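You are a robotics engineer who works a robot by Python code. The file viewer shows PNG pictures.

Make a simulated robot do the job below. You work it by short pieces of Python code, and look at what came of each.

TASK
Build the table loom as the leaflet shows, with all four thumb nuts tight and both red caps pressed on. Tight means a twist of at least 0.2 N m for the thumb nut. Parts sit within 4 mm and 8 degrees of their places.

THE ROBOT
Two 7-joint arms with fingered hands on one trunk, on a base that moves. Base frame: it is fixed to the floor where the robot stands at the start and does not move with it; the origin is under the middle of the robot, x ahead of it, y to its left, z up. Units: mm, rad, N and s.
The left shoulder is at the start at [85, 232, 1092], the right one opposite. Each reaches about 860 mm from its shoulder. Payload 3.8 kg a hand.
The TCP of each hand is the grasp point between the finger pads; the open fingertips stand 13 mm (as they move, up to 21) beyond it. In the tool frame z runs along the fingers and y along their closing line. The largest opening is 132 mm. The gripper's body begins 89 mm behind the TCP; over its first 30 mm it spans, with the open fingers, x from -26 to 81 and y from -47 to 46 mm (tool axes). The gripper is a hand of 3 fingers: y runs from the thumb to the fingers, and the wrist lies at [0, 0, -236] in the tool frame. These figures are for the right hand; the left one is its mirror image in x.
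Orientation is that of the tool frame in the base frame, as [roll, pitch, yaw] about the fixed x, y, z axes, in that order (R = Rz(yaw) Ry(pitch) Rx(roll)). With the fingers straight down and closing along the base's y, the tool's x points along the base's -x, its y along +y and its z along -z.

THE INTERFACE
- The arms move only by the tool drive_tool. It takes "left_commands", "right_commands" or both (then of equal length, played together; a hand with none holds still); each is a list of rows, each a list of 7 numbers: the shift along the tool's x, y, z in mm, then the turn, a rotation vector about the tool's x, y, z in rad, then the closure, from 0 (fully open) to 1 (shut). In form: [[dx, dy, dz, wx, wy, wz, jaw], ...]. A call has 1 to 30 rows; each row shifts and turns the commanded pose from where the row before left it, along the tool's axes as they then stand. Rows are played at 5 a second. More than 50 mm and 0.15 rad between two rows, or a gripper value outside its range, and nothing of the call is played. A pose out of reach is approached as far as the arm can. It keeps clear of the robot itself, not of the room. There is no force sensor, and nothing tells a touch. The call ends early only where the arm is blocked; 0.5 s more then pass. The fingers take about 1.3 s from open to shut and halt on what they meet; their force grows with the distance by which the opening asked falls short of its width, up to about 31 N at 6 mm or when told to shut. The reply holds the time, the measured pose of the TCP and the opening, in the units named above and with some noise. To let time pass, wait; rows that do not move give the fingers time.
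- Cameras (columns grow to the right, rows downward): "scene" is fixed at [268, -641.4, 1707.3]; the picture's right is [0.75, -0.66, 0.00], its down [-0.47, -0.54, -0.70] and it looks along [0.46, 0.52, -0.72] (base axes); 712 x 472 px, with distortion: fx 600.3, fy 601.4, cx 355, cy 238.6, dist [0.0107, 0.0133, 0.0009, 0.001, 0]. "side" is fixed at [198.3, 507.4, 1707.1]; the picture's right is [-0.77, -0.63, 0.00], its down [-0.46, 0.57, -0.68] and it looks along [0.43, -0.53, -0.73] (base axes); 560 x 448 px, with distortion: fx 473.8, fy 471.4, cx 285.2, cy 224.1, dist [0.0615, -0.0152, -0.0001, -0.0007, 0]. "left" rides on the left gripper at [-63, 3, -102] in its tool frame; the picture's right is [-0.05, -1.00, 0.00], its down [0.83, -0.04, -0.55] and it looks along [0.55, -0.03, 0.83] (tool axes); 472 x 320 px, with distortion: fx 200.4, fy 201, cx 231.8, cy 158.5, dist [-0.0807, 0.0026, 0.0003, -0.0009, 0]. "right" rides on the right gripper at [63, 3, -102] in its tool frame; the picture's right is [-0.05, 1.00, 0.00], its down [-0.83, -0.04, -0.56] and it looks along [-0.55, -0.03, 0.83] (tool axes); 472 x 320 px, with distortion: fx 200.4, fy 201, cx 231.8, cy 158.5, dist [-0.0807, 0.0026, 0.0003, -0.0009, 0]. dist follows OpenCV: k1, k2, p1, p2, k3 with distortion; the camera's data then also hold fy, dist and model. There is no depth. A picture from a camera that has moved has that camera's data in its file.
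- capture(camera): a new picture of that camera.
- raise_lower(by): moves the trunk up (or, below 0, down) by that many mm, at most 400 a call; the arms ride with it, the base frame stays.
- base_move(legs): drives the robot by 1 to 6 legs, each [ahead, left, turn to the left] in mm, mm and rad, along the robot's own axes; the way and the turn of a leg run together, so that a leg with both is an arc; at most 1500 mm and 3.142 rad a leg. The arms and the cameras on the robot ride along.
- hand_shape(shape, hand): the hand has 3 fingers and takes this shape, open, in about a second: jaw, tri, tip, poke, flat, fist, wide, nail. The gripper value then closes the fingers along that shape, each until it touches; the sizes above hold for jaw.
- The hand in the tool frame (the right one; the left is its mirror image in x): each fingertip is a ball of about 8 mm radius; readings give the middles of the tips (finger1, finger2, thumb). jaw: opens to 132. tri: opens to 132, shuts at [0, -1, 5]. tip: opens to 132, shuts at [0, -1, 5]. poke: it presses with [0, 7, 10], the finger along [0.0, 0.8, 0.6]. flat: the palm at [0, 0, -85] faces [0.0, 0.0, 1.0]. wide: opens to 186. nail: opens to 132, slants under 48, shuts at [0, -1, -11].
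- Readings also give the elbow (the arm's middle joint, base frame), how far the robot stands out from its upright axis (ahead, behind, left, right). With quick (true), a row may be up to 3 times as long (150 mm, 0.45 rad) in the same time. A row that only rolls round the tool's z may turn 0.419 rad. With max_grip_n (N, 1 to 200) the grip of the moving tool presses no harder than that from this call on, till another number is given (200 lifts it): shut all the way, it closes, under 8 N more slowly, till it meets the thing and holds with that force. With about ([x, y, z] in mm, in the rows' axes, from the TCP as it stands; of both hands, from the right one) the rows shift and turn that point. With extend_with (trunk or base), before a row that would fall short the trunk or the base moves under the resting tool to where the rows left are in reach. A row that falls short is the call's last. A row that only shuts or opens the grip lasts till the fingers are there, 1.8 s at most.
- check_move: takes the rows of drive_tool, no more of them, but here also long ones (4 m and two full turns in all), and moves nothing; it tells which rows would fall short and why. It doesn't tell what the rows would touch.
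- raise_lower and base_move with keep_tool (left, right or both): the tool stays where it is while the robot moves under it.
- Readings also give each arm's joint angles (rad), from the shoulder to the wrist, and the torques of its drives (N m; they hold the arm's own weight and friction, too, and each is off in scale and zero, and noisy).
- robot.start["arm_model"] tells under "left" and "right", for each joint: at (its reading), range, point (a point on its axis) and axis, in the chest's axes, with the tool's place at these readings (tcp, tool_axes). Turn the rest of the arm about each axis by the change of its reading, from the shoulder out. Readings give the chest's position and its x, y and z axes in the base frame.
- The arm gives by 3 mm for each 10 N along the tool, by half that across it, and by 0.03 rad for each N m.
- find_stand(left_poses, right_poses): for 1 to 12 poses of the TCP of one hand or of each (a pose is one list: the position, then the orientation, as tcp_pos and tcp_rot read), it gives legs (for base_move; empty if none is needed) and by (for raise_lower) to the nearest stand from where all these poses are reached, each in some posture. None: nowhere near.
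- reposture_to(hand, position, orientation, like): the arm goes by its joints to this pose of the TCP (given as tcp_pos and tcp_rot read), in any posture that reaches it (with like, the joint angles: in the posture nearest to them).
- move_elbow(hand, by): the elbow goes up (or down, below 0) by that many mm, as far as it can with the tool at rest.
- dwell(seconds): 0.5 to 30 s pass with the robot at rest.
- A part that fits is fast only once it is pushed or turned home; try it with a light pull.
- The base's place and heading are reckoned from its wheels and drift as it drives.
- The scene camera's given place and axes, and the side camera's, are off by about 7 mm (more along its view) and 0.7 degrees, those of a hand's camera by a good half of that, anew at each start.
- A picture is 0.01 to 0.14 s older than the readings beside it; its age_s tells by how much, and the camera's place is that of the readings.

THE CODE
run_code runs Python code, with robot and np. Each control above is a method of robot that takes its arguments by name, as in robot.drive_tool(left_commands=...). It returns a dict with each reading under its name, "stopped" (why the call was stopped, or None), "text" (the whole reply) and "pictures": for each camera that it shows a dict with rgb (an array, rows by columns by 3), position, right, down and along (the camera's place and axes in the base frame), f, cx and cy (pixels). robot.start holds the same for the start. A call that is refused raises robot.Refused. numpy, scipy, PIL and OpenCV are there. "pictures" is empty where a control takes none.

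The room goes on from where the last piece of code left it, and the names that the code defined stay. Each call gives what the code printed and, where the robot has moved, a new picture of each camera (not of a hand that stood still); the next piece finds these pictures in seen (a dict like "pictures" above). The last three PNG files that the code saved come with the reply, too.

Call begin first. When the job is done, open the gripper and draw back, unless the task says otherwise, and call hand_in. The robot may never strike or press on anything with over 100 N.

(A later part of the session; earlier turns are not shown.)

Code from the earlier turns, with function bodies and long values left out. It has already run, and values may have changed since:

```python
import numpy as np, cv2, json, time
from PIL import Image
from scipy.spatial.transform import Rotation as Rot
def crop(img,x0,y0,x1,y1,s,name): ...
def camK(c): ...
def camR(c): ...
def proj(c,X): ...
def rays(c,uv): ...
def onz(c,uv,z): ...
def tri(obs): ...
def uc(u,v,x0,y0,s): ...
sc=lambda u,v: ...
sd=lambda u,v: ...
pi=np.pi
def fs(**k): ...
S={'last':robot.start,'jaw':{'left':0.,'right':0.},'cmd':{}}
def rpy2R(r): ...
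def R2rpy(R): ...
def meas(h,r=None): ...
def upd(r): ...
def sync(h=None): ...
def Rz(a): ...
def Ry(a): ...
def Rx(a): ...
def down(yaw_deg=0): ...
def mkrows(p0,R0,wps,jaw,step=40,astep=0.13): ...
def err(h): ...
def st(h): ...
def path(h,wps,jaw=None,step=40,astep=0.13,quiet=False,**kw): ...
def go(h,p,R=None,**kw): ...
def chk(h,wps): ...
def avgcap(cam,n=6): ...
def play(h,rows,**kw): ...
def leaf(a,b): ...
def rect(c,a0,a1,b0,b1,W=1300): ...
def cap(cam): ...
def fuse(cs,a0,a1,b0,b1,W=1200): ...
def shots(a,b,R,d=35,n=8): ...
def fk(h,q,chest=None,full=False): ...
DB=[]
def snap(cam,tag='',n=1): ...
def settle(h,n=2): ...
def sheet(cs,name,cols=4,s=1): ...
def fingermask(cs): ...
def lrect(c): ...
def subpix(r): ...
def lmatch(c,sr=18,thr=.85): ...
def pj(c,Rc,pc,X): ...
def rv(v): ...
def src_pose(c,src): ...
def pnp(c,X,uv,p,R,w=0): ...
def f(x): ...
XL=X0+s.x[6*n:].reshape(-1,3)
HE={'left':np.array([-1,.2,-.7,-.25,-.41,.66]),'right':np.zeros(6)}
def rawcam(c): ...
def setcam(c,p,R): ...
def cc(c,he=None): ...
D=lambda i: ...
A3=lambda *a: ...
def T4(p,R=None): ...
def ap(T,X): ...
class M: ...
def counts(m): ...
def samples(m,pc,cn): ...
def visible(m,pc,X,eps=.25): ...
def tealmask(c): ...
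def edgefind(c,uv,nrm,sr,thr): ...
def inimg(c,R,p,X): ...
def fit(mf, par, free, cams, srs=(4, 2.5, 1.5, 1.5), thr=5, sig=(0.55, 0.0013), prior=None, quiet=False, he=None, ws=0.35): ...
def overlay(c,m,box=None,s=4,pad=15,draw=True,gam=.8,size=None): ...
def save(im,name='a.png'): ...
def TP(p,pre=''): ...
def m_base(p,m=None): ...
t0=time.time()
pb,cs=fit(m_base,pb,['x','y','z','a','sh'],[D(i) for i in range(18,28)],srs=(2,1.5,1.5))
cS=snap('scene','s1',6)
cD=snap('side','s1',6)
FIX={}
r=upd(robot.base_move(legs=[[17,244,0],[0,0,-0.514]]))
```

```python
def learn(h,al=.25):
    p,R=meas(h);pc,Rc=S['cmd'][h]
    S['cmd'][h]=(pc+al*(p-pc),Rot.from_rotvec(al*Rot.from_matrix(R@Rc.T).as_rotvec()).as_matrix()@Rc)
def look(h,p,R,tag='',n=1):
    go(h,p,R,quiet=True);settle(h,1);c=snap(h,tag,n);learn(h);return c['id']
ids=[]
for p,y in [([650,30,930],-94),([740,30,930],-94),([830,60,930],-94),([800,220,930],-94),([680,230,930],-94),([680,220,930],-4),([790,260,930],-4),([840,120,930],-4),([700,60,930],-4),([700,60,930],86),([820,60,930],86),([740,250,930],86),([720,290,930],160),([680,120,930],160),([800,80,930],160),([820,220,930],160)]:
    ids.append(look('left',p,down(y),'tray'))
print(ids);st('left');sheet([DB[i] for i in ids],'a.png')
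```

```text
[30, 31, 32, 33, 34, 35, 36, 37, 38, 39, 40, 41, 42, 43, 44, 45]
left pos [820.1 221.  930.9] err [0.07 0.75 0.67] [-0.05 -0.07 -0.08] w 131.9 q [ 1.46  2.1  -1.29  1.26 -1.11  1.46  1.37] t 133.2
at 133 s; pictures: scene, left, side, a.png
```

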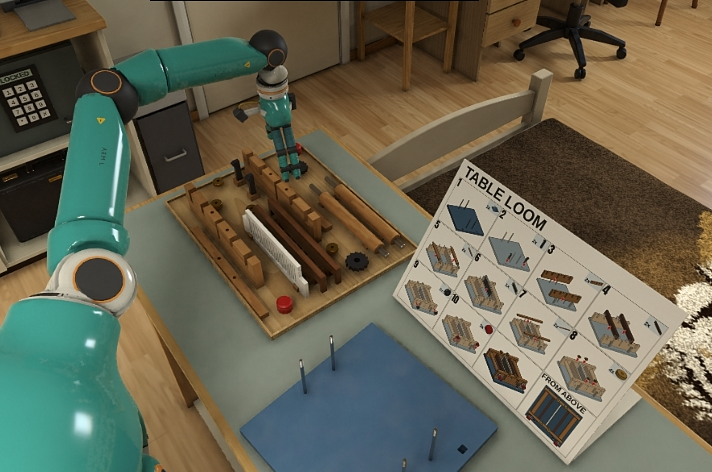

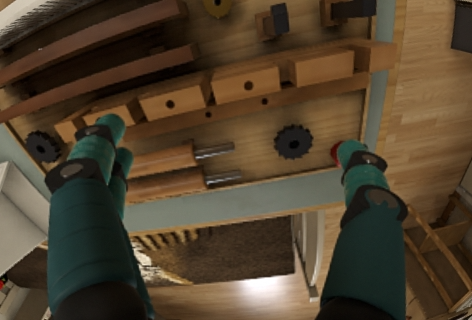

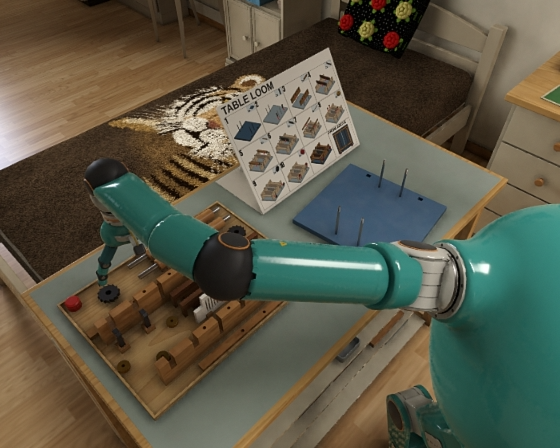

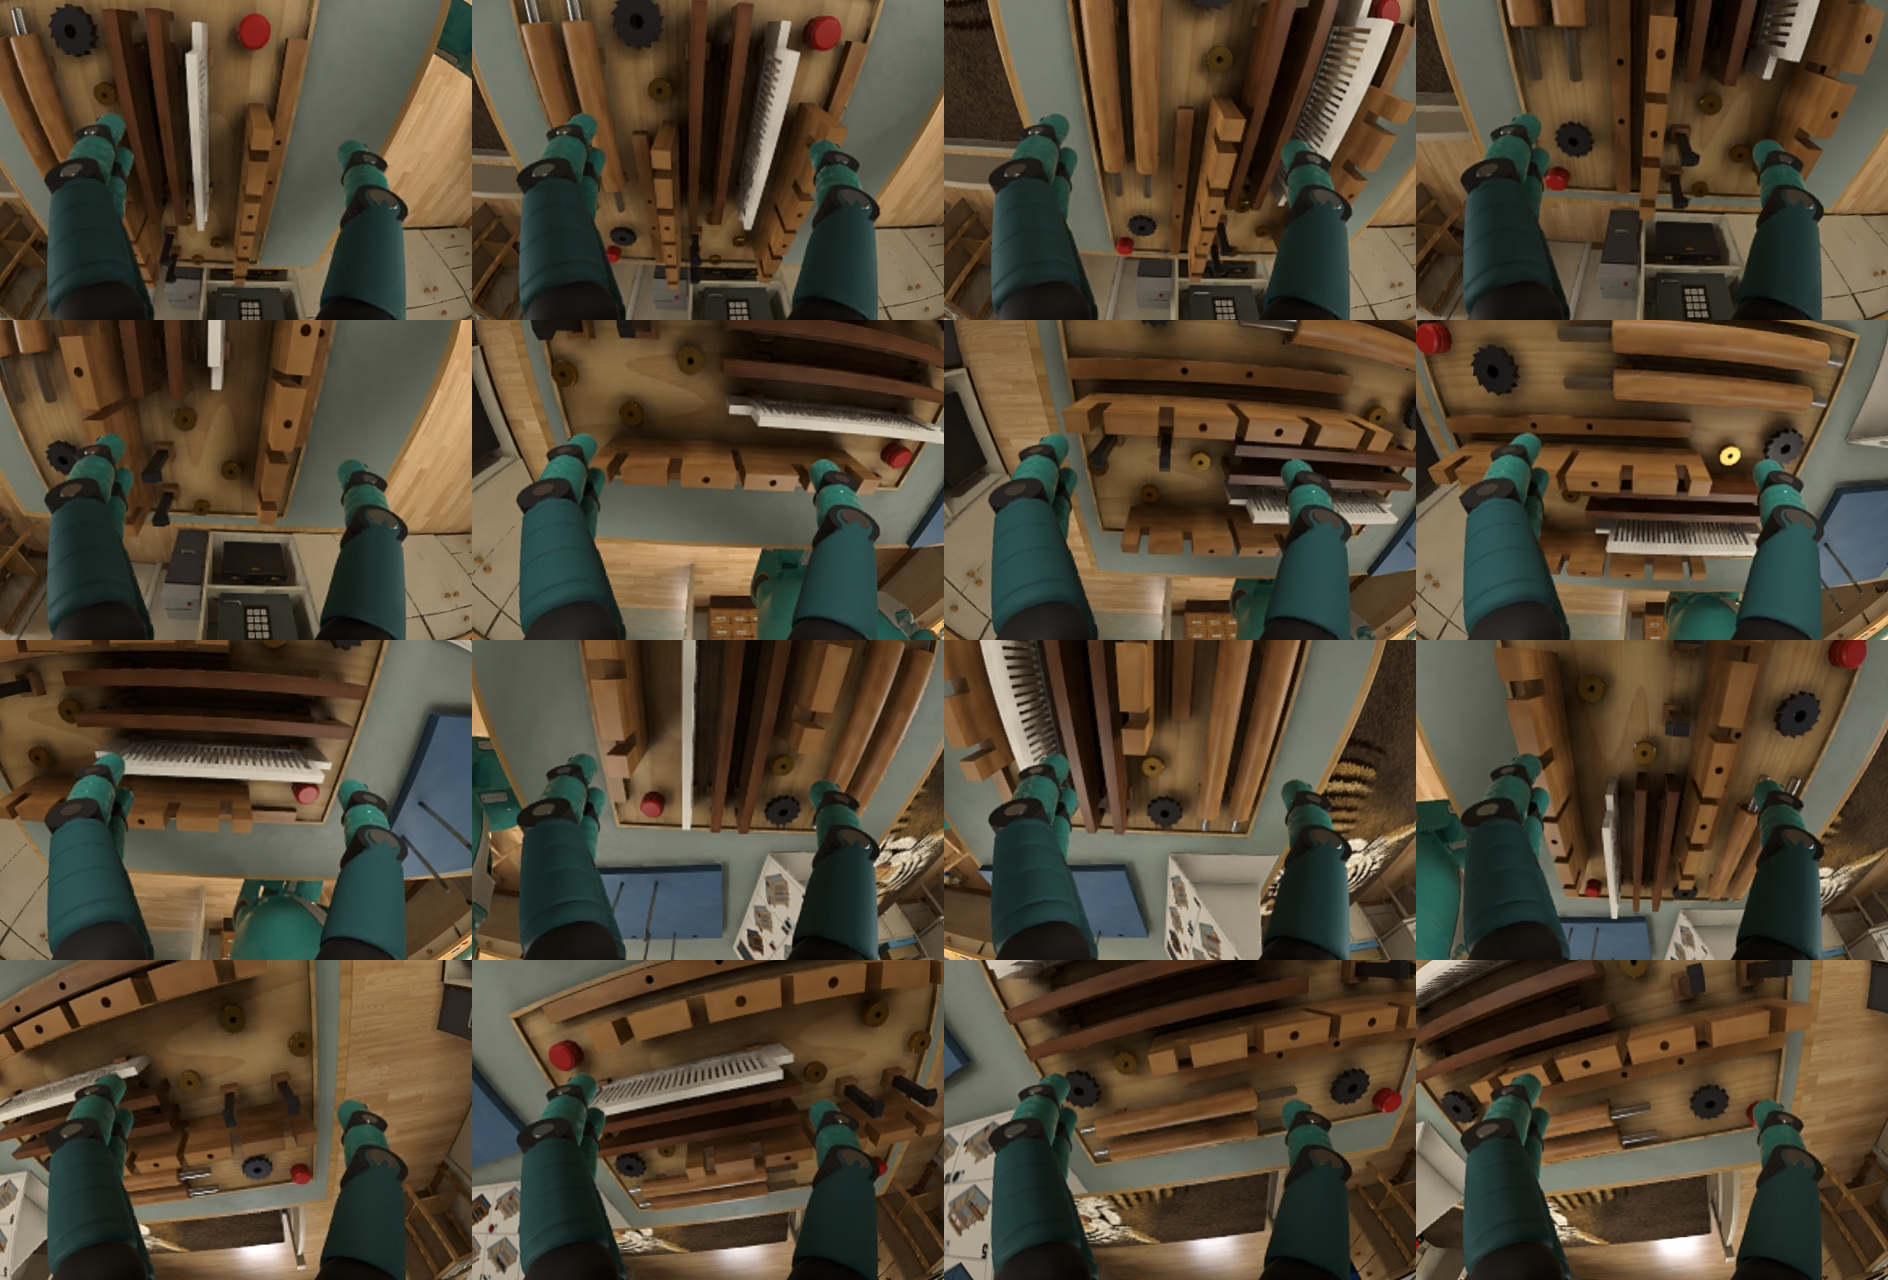

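```python
a,_=tri([(D(35),(234,160)),(D(34),(287,104)),(D(43),(361,22))]);b,_2=tri([(D(35),(300,163)),(D(34),(306,10)),(D(43),(268,41))]);print(a,b,_,_2)
a2,_=tri([(D(36),(259,107)),(D(45),(248,85))]);b2,_2=tri([(D(36),(334,112)),(D(45),(169,101))]);print(a2,b2,_,_2)
def ortho(c,T,ext,s=4,ax=(0,1),off=0,grid=10,gam=.7):
    u0,u1,v0,v1=ext;U,V=np.meshgrid(np.arange(u0,u1,1/s),np.arange(v1,v0,-1/s))
    X=np.full((U.size,3),float(off));X[:,ax[0]]=U.ravel();X[:,ax[1]]=V.ravel();X=ap(T,X)
    R=camR(c).T;uv,ok=inimg(c,R,np.array(c['position']),X);uv[~ok]=-10;uv=uv.reshape(*U.shape,2).astype(np.float32)
    im=cv2.remap((255*(c['rgb']/255.)**gam).astype(np.uint8),uv[...,0],uv[...,1],cv2.INTER_CUBIC)
    if grid:
        gu=np.arange(np.ceil(u0/grid)*grid,u1,grid);gv=np.arange(np.ceil(v0/grid)*grid,v1,grid)
        for u in gu:
            for v in gv: cv2.circle(im,(int((u-u0)*s),int((v1-v)*s)),1,(0,255,255),-1)
        k=1 if grid*s>=38 else 2
        for u in gu:
            if round(u/grid)%k==0:cv2.putText(im,str(int(u)),(int((u-u0)*s)-10,12),0,.38,(255,255,0),1)
        for v in gv:
            if round(v/grid)%k==0:cv2.putText(im,str(int(v)),(0,int((v1-v)*s)+4),0,.38,(255,255,0),1)
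    return im
def fr(a,b): 
    d=a-b;return dict(x=(a[0]+b[0])/2,y=(a[1]+b[1])/2,z=(a[2]+b[2])/2,a=np.degrees(np.arctan2(d[1],d[0])))
f1=fr(a,b);f2=fr(a2,b2);print(f1,f2)
save(np.vstack([ortho(D(35),TP(f1),(-160,160,-25,25),5),ortho(D(36),TP(f2),(-160,160,-25,25),5),ortho(D(35),TP(f1),(-160,160,-85,10),5,(0,2),-10),ortho(D(36),TP(f2),(-160,160,-85,10),5,(0,2),-10)]))
```

```text
[637.23 219.6  877.67] [631.67 155.9  877.13] [[-0.0, -0.3], [0.4, -0.4], [0.5, 0.1]] [[0.4, -0.2], [-0.2, -0.7], [0.9, -1.0]]
[798.03 238.12 878.22] [791.56 173.8  874.78] [[0.4, -0.1], [0.4, -0.2]] [[0.1, -0.0], [0.1, -0.1]]
{'x': np.float64(634.4510636884092), 'y': np.float64(187.75395074301025), 'z': np.float64(877.3988500283451), 'a': np.float64(85.01171592050551)} {'x': np.float64(794.7935800894988), 'y': np.float64(205.95727665456735), 'z': np.float64(876.5029092350142), 'a': np.float64(84.25363382676801)}
at 133 s; pictures: a.png
```

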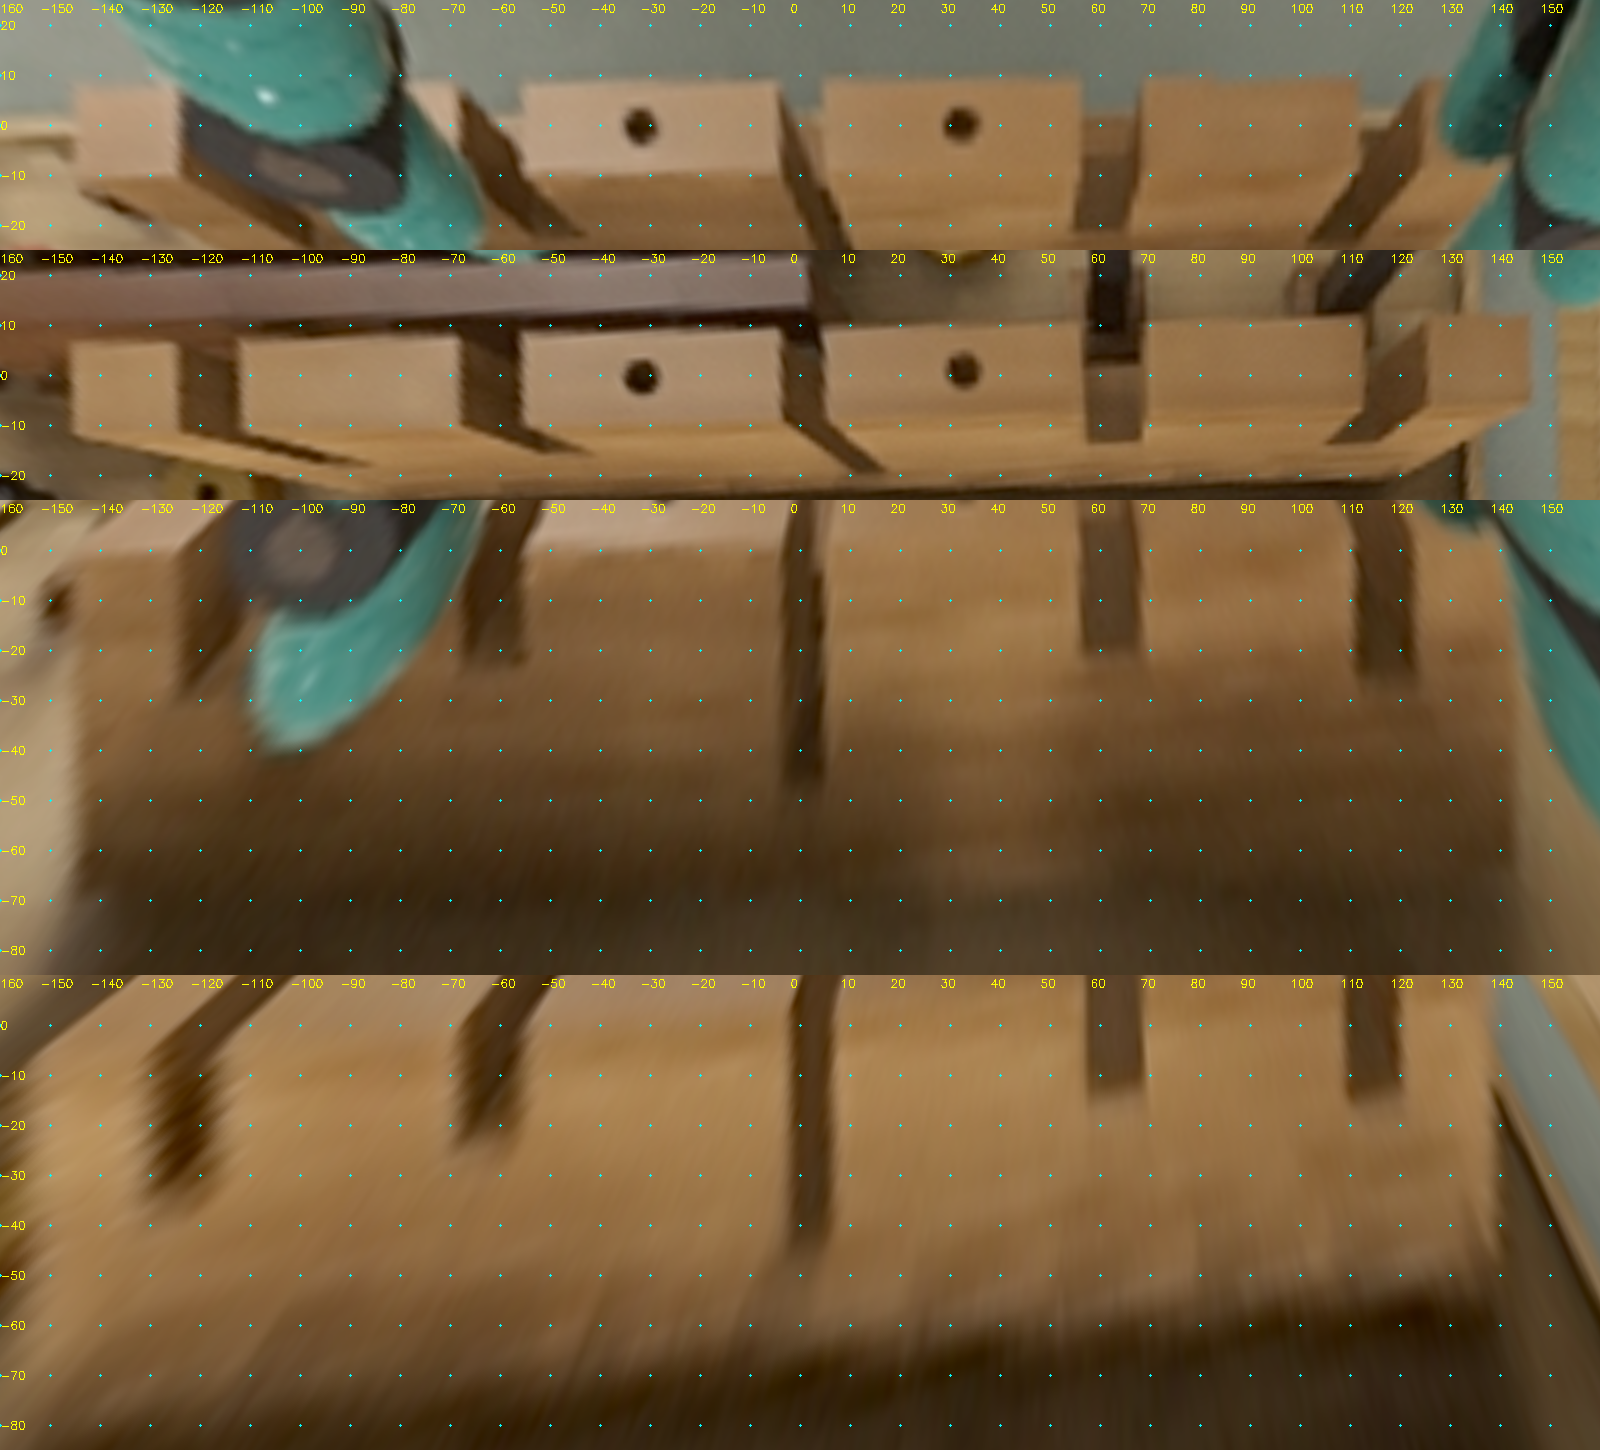

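```python
FD=dict(FL=145,Ft=18,Fh=70,w0=8.5,d0=48,u1=62,w1=12,d1=22,u2=118,w2=12,d2=26,hr=3.5)
def add_frame(m,T,p,holes=True):
    sl=[(-p['u2'],p['w2'],p['d2']),(-p['u1'],p['w1'],p['d1']),(0,p['w0'],p['d0']),(p['u1'],p['w1'],p['d1']),(p['u2'],p['w2'],p['d2'])]
    prof=[(-p['FL'],-p['Fh']),(-p['FL'],0)];t=p['Ft']/2;x=-p['FL']
    for u,w,d in sl:
        prof+=[(u-w/2,0),(u-w/2,-d),(u+w/2,-d),(u+w/2,0)]
        m.sbox(T,(x,-t,-p['Fh']),(u-w/2,t,0));m.sbox(T,(u-w/2-1,-t,-p['Fh']),(u+w/2+1,t,-d));x=u+w/2
    m.sbox(T,(x,-t,-p['Fh']),(p['FL'],t,0))
    prof+=[(p['FL'],0),(p['FL'],-p['Fh'])]
    m.prism(T,prof,p['Ft'])
    if holes:
        for a in(-32,32): m.circ(T,(a,0,0),(0,0,1),p['hr'],10)
def m_fr(p):
    m=M();add_frame(m,TP(p,'A'),p);add_frame(m,TP(p,'B'),p);return m
pre=lambda d,k:{k+a:float(b) for a,b in d.items()}
pf={**FD,**pre(f1,'A'),**pre(f2,'B')};pf['Ba']=85;pf['Bz']=877.4
tc=[D(i) for i in range(30,46)]
pf,tcs=fit(m_fr,pf,['Ax','Ay','Az','Aa','Bx','By','Bz','Ba'],tc,srs=(3,2,1.5))
pf,tcs=fit(m_fr,pf,[k for k in pf if k[0]!='_'],tc,srs=(2,1.5,1.5),thr=4)
for c in tcs: DB[c['id']]['ref']=(c['position'],camR(c).T)
def D(i):
    c=DB[i]
    return setcam(c,*c['ref']) if 'ref' in c else cc(c)
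sheet([overlay(D(i),m_fr(pf),size=(900,600)) for i in(35,36,34,42)],'a.png',2)
TT=T4([760,150,0],Rz(np.radians(85)))
save(np.vstack([ortho(D(38),TT,(-250,130,-50,130),4,off=852),ortho(D(37),TT,(-250,130,-190,-10),4,off=828)]),'b.png')
```

```text
Ax=634.60(0.15) Ay=188.02(0.15) Az=877.31(0.16) Aa=85.38(0.02) Bx=795.24(0.15) By=206.25(0.15) Bz=877.30(0.15) Ba=85.38(0.02) | med 0.25 [543, 703, 569, 468, 409, 329, 684, 638, 358, 261, 218, 647, 532, 600, 301, 380]
FL=144.96(0.14) Ft=18.05(0.03) Fh=69.59(0.20) w0=8.80(0.06) d0=49.89(0.34) u1=62.01(0.06) w1=12.78(0.05) d1=23.90(0.12) u2=117.96(0.11) w2=12.67(0.06) d2=30.03(0.14) hr=3.34(0.03) Ax=634.54(0.18) Ay=187.99(0.16) Az=877.29(0.21) Aa=85.38(0.02) Bx=795.24(0.15) By=206.28(0.16) Bz=877.30(0.21) Ba=85.39(0.02) | med 0.22 [558, 720, 581, 478, 422, 341, 707, 665, 389, 271, 232, 673, 553, 640, 312, 390]
at 133 s; pictures: a.png, b.png
```

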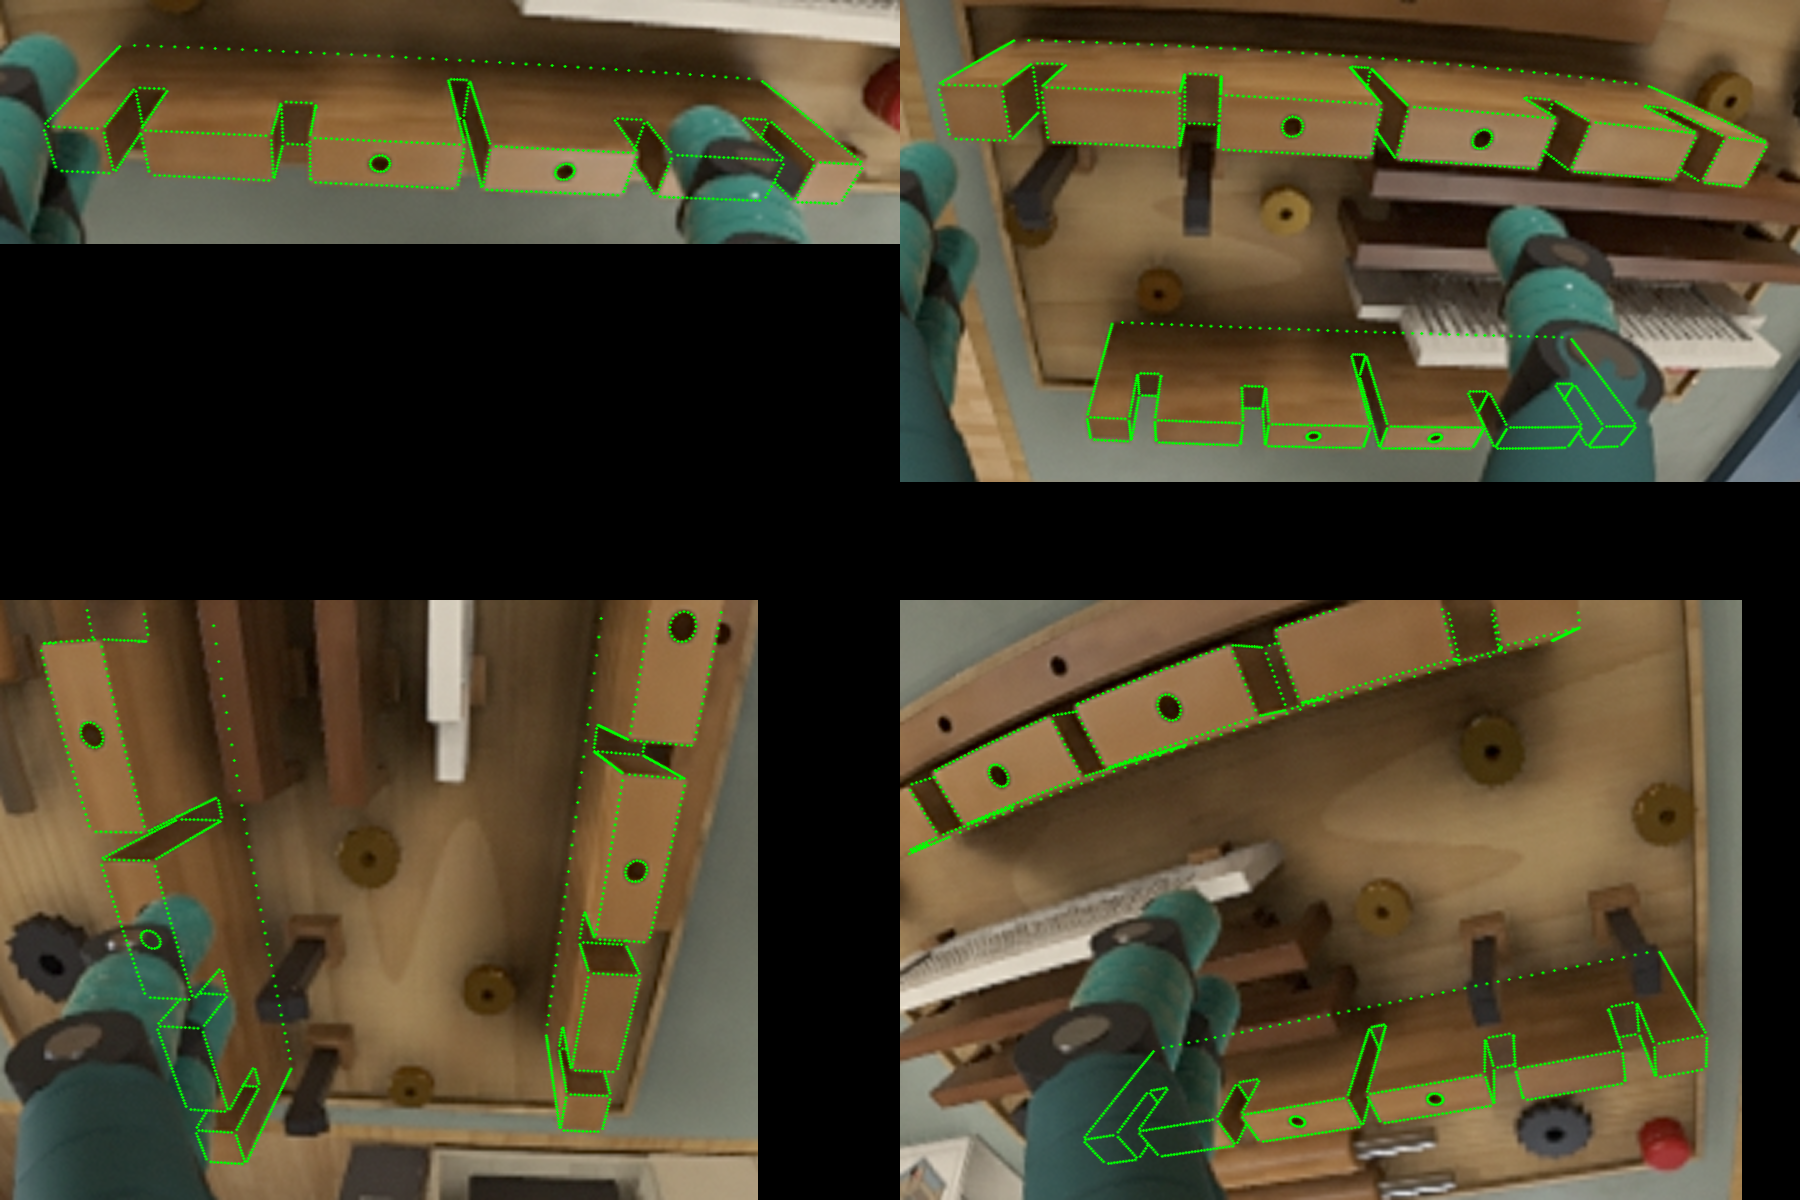

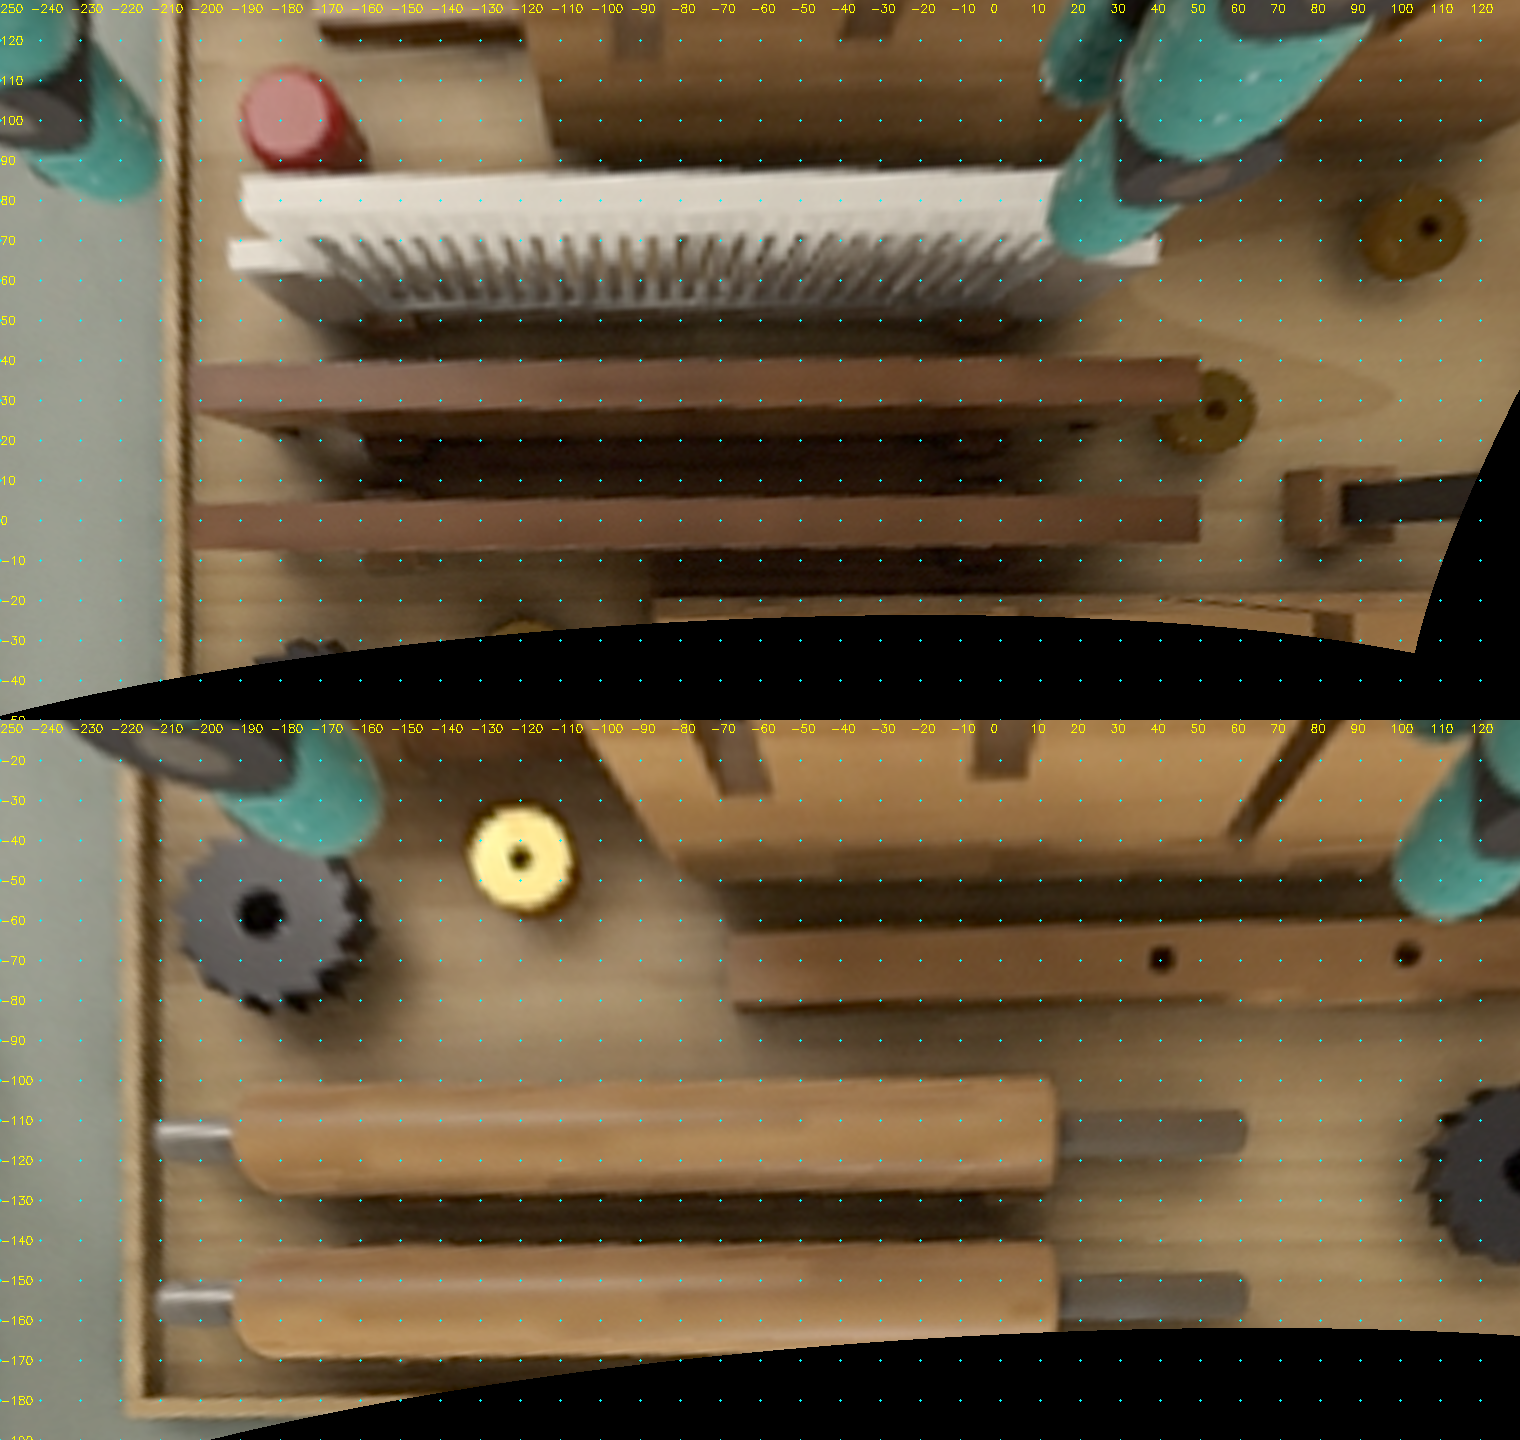

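```python
FD=dict(FL=145,Ft=18,Fh=70,w0=8.8,d0=50,u1=62,w1=12.8,d1=24,u2=118,w2=12.8,d2=30,hr=3.4);pf.update(FD)
def tp(u,v,z,a=85.38):
    q=ap(TT,[u,v,0]);return dict(x=q[0],y=q[1],z=z,a=a)
def add_beam(m,T,p):
    L,h,n,nd,t=p['bL'],p['bh'],p['bn']/2,p['bd'],p['bt']/2
    m.prism(T,[(-L,0),(L,0),(L,-h),(110+n,-h),(110+n,nd-h),(110-n,nd-h),(110-n,-h),(-110+n,-h),(-110+n,nd-h),(-110-n,nd-h),(-110-n,-h),(-L,-h)],p['bt'])
    m.sbox(T,(-L,-t,nd-h),(L,t,0));m.sbox(T,(-110+n,-t,-h),(110-n,t,0));m.sbox(T,(110+n,-t,-h),(L,t,0));m.sbox(T,(-L,-t,-h),(-110-n,t,0))
def add_reed(m,T,p):
    a,b,h,s,t=p['ra'],p['rb'],p['rh'],p['rs'],p['rt']/2
    m.prism(T,[(-a,0),(a,0),(a,-s),(b,-s),(b,-h),(-b,-h),(-b,-s),(-a,-s)],p['rt'])
    m.sbox(T,(-a,-t,-h),(a,t,0));m.sbox(T,(-b,-t,-h),(b,t,-s))
def add_roll(m,T,p):  # +x is the long end
    m.cyl(T,(-p['oL'],0,0),(p['oL'],0,0),p['oR'],n=20,nc=20);m.cyl(T,(p['oL'],0,0),(p['o1'],0,0),p['or'],n=10,ends=(0,1));m.cyl(T,(-p['oL'],0,0),(-p['o2'],0,0),p['or'],n=5,ends=(0,1))
def add_bar(m,T,p):
    m.box(T,(-p['cL'],-p['cw']/2,-p['ch']),(p['cL'],p['cw']/2,0))
    for a in(-32,32): m.circ(T,(a,0,0),(0,0,1),p['cr'],10)
def add_nut(m,T,p): m.cyl(T,(0,0,-p['nh']),(0,0,0),p['nR'],n=2,nc=20);m.circ(T,(0,0,0),(0,0,1),p['nr'],8)
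def add_wheel(m,T,p): m.cyl(T,(0,0,-p['wh']),(0,0,0),p['wR'],n=2,nc=40,w=.3);m.circ(T,(0,0,0),(0,0,1),p['wr'],14)
def add_cap(m,T,p): m.cyl(T,(0,0,-p['kh']),(0,0,-p['kc']),p['kR'],n=4,nc=20);m.circ(T,(0,0,0),(0,0,1),p['kR']-p['kc'],14,w=.3)
ADD={'F':add_frame,'B':add_beam,'R':add_reed,'O':add_roll,'C':add_bar,'N':add_nut,'W':add_wheel,'K':add_cap}
G={**FD,**dict(bL=126,bh=48,bn=18.8,bd=24,bt=12,ra=98,rb=118,rh=68,rs=22,rt=8,oL=100,oR=14,o1=148,o2=122,cL=145,cw=18,ch=10,cr=3.4,nh=10,nR=13,nr=2.6,wh=14,wR=23,wr=6.3,kh=20,kc=1.5,kR=15),'or':6}
for k,v in dict(F1={k:pf['A'+k] for k in 'xyza'},F2={k:pf['B'+k] for k in 'xyza'},B1=tp(-76,34,855),B2=tp(-76,-1,855),R1=tp(-77,67,875),O1=tp(-87,-113,828),O2=tp(-87,-154,828)).items(): G.update(pre(v,k))
def model(names,occ=()):
    def mf(p):
        m=M()
        for n in names: ADD[n[0]](m,TP(p,n),p)
        for n in occ:
            o=M();ADD[n[0]](o,TP(p,n),p);m.s+=o.s
        return m
    return mf
for n,obs in dict(N1=[(34,(201,187)),(42,(301,84))],N2=[(34,(231,150)),(35,(159,93)),(42,(233,58))],N3=[(34,(184,99)),(35,(218,41)),(42,(190,121))],N4=[(37,(314,136)),(31,(187,90)),(40,(208,126))],
   W1=[(37,(79,50)),(45,(294,142)),(33,(158,139))],W2=[(37,(368,125)),(31,(167,18)),(40,(219,170))],K1=[(42,(356,215)),(33,(139,180)),(44,(445,142))],K2=[(30,(255,31)),(39,(179,166)),(38,(307,155))]).items():
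    X,e=tri([(D(i),uv) for i,uv in obs]);print(n,X,e);G.update(pre(dict(x=X[0],y=X[1],z=X[2],a=0),n))
a,_=tri([(D(36),(240,50)),(D(45),(264,101))]);b,_=tri([(D(36),(305,54)),(D(45),(208,115))]);G.update(pre(fr(a,b),'C2'));print(a,b)
a,_=tri([(D(43),(247,2)),(D(30),(270,172))]);b,_=tri([(D(43),(177,20)),(D(30),(278,143))]);G.update(pre(fr(a,b),'C1'));print(a,b)
G['C1a']=G['C2a']=85.38
ALL=['F1','F2','B1','B2','R1','O1','O2','C1','C2','N1','N2','N3','N4','W1','W2','K1','K2']
sheet([overlay(D(i),model(ALL)(G),size=(944,640),box=(0,0,472,320)) for i in(31,37,38,43)],'a.png',2)
```

```text
N1 [730.   362.2  813.88] [[-0.0, 0.0], [-0.0, -0.0]]
N2 [684.38 299.94 814.63] [[0.2, -0.0], [-0.0, -0.0], [0.1, 0.2]]
N3 [733.02 232.21 817.5 ] [[0.8, 0.1], [-0.1, -0.7], [-0.1, 0.3]]
N4 [789.28  23.27 819.24] [[-0.7, -0.3], [0.3, 0.3], [0.1, 0.9]]
W1 [894.4  273.76 819.07] [[-0.2, -0.5], [-0.8, -0.2], [0.2, 0.7]]
W2 [799.62 -43.97 815.15] [[-1.7, 1.0], [0.4, -0.7], [1.4, 0.7]]
K1 [996.62 419.31 763.02] [[-18.7, -11.9], [-6.8, 14.1], [6.7, 1.4]]
K2 [626.42 -28.79 823.66] [[0.4, 0.1], [-0.5, 1.2], [-1.0, -1.1]]
[834.68 250.63 817.03] [830.65 186.68 818.97]
[597.66 155.3  794.84] [595.25  90.13 820.94]
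at 133 s; pictures: a.png
```

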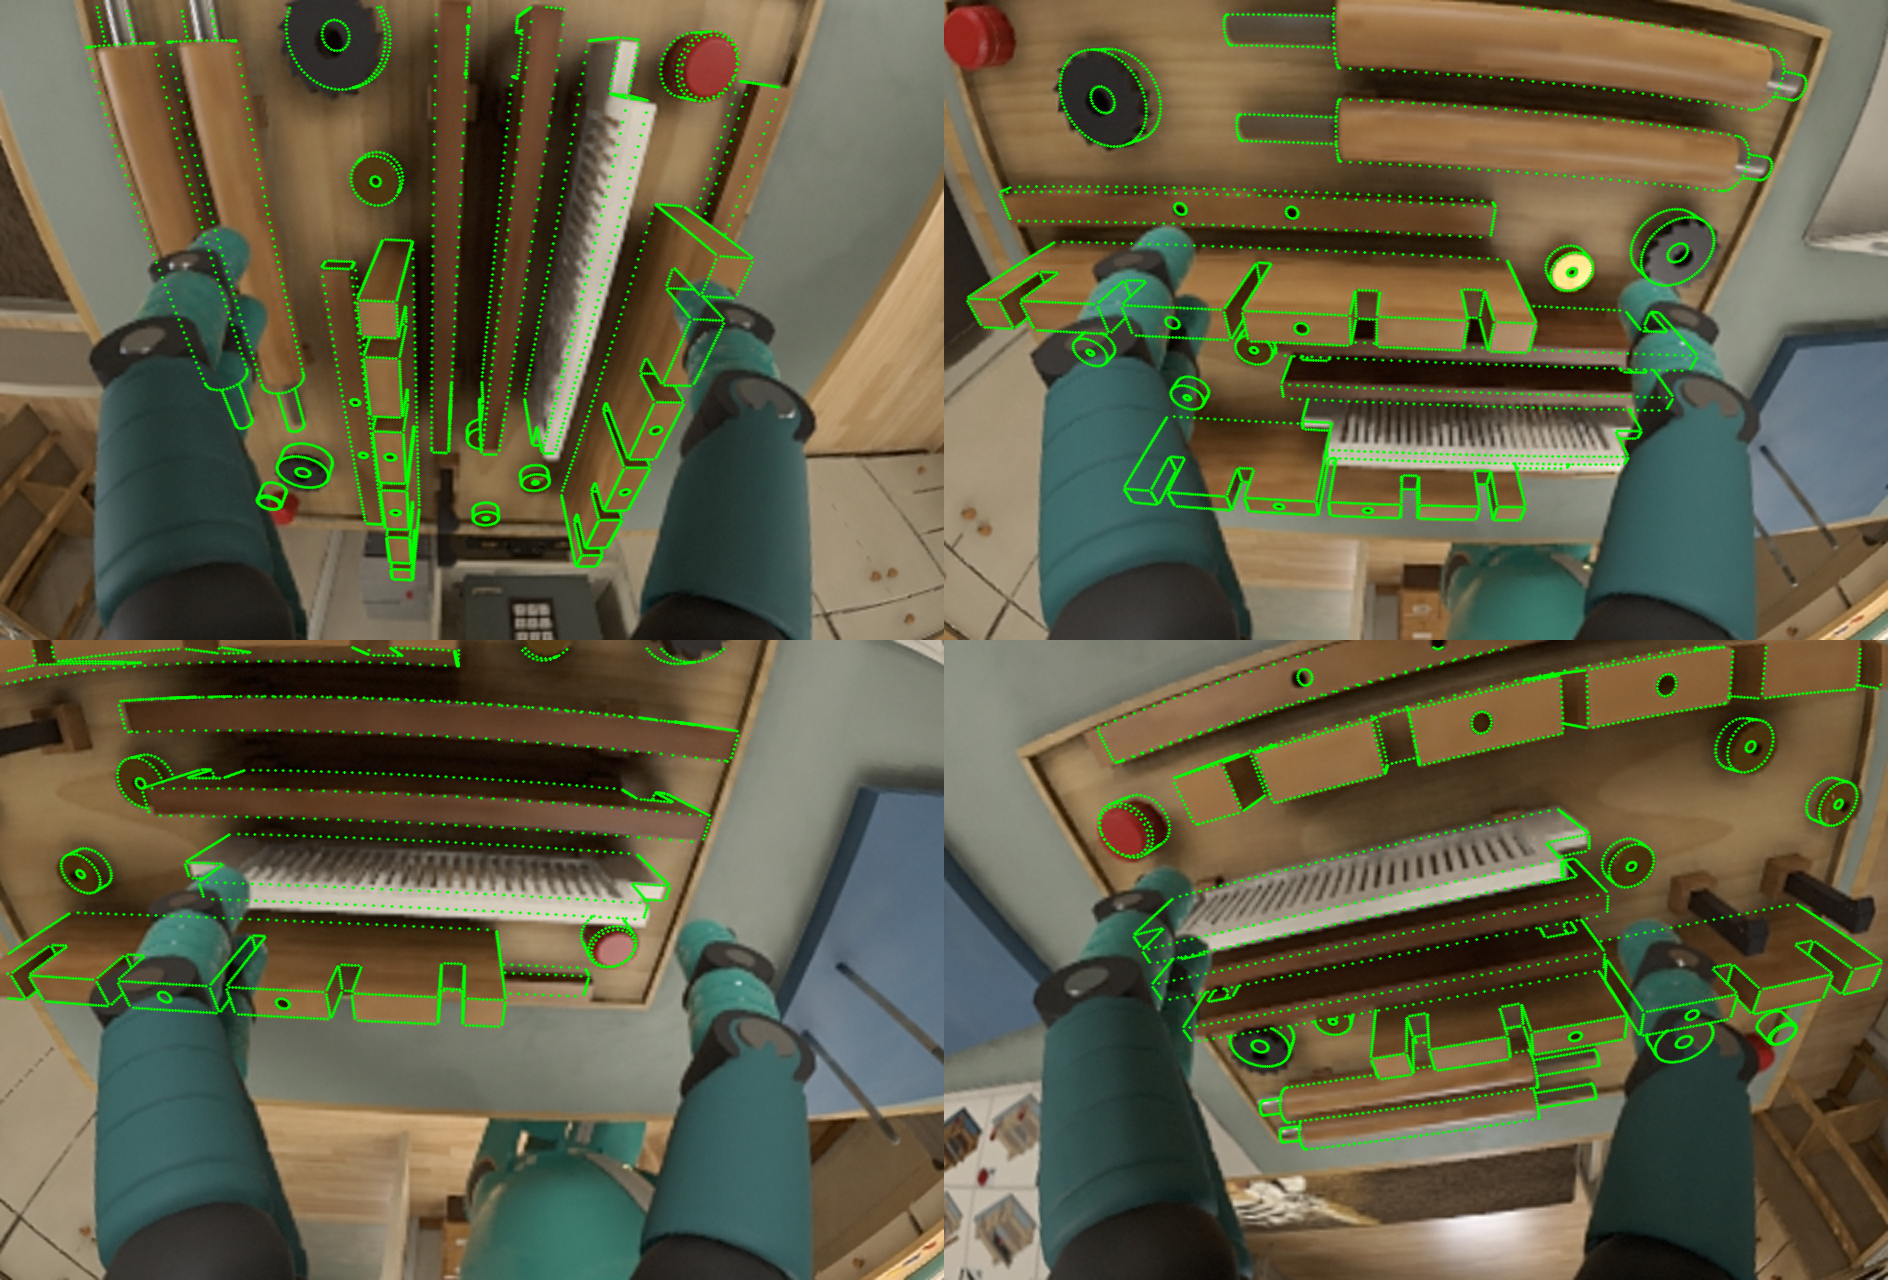

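```python
G.update(C1z=817.5,C2z=817.5,C1x=597,C1y=121,K1x=932,K1y=337,K1z=827,K2z=827,R1z=883,rh=74,rs=28,W2z=820,W1z=820,W2y=-41,N1z=817.5,N2z=817.5)
G.update({'R1x':G['R1x']+1})
tc=[{**D(i),'sig':(.05,.0002)} for i in range(30,46)]
def gfit(names,dims,cams,srs=(4,3,2,1.5),keys='xyza',occ=None,**k):
    global G
    occ=[n for n in ALL if n not in names] if occ is None else occ
    p,cs=fit(model(names,occ),G,[n+a for n in names for a in keys]+dims,cams,srs=srs,**k);p.pop('_dx');G.update(p);return cs
t0=time.time()
gfit(['B1','B2'],['bL','bt','bh'],tc,thr=4)
gfit(['R1'],['ra','rb','rh','rs','rt'],tc,srs=(6,4,3,2,1.5),thr=10)
gfit(['O1','O2'],['oL','oR','o1','o2','or'],tc)
gfit(['C1','C2'],['cL','cw','ch','cr'],tc,thr=4)
gfit(['N1','N2','N3','N4'],['nh','nR','nr'],tc,keys='xyz',thr=4)
gfit(['W1','W2'],['wh','wR','wr'],tc,keys='xyz',thr=4)
gfit(['K1','K2'],['kh','kR'],tc,keys='xyz',srs=(6,4,3,2,1.5))
print(time.time()-t0)
sheet([overlay(D(i),model(ALL)(G),size=(944,640),box=(0,0,472,320)) for i in(31,37,38,43)],'a.png',2)
sheet([overlay(D(i),model(['N1'])(G),size=(600,600),box=b,draw=False,gam=.55) for i,b in[(33,(230,110,310,190)),(34,(120,110,220,210)),(42,(210,100,320,210)),(43,(350,100,470,200)),(36,(135,80,245,170)),(45,(250,0,390,70))]],'b.png',3)
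```

```text
B1x=719.00(0.03) B1y=77.36(0.06) B1z=851.08(0.09) B1a=85.41(0.02) B2x=753.83(0.03) B2y=74.54(0.07) B2z=851.08(0.10) B2a=85.39(0.02) bL=126.49(0.05) bt=12.06(0.04) bh=45.31(0.21) | med 0.29 [269, 197, 173, 79, 76, 217, 226, 108, 271, 176, 169, 231, 189, 153, 216, 235]
R1x=685.11(0.04) R1y=80.03(0.05) R1z=879.11(0.09) R1a=85.39(0.02) ra=97.80(0.07) rb=117.65(0.07) rh=70.66(0.32) rs=30.18(0.14) rt=8.08(0.06) | med 0.25 [149, 106, 56, 32, 47, 139, 99, 81, 81, 80, 32, 143, 85, 93, 23, 16]
O1x=865.10(0.06) O1y=53.45(0.08) O1z=820.75(0.11) O1a=85.35(0.03) O2x=906.95(0.08) O2y=50.24(0.09) O2z=820.78(0.12) O2a=85.34(0.03) oL=99.67(0.07) oR=14.10(0.04) o1=149.20(0.12) o2=125.18(0.18) or=5.94(0.05) | med 0.33 [101, 125, 141, 93, 78, 0, 44, 186, 0, 92, 127, 158, 120, 157, 187, 147]
C1x=597.39(0.08) C1y=122.05(0.11) C1z=819.25(0.16) C1a=85.51(0.04) C2x=832.06(0.05) C2y=218.82(0.09) C2z=819.10(0.13) C2a=86.16(0.03) cL=144.99(0.11) cw=18.30(0.08) ch=11.51(0.28) cr=3.23(0.05) | med 0.24 [84, 117, 128, 82, 23, 9, 105, 110, 23, 33, 38, 37, 67, 68, 48, 62]
N1x=729.41(0.10) N1y=360.71(0.15) N1z=819.84(0.20) N2x=685.07(0.08) N2y=299.12(0.11) N2z=819.78(0.16) N3x=732.95(0.07) N3y=232.15(0.08) N3z=819.67(0.15) N4x=789.68(0.07) N4y=23.35(0.08) N4z=820.06(0.15) nh=8.26(0.17) nR=12.35(0.04) nr=2.97(0.06) | med 0.25 [136, 132, 135, 124, 122, 121, 146, 88, 79, 43, 42, 88, 124, 146, 40, 28]
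W1x=894.09(0.15) W1y=272.94(0.14) W1z=825.06(0.19) W2x=800.11(0.11) W2y=-40.80(0.15) W2z=825.25(0.19) wh=19.53(0.48) wR=22.03(0.10) wr=5.87(0.06) | med 0.48 [62, 123, 91, 68, 56, 0, 36, 131, 11, 63, 69, 129, 80, 64, 129, 138]
K1x=933.75(0.15) K1y=336.35(0.16) K1z=827.82(0.19) K2x=628.21(0.10) K2y=-28.51(0.10) K2z=828.11(0.18) kh=20.16(0.19) kR=14.75(0.05) | med 0.32 [47, 95, 69, 48, 8, 53, 11, 38, 44, 52, 0, 85, 53, 77, 51, 18]
12.507256269454956
at 133 s; pictures: a.png, b.png
```

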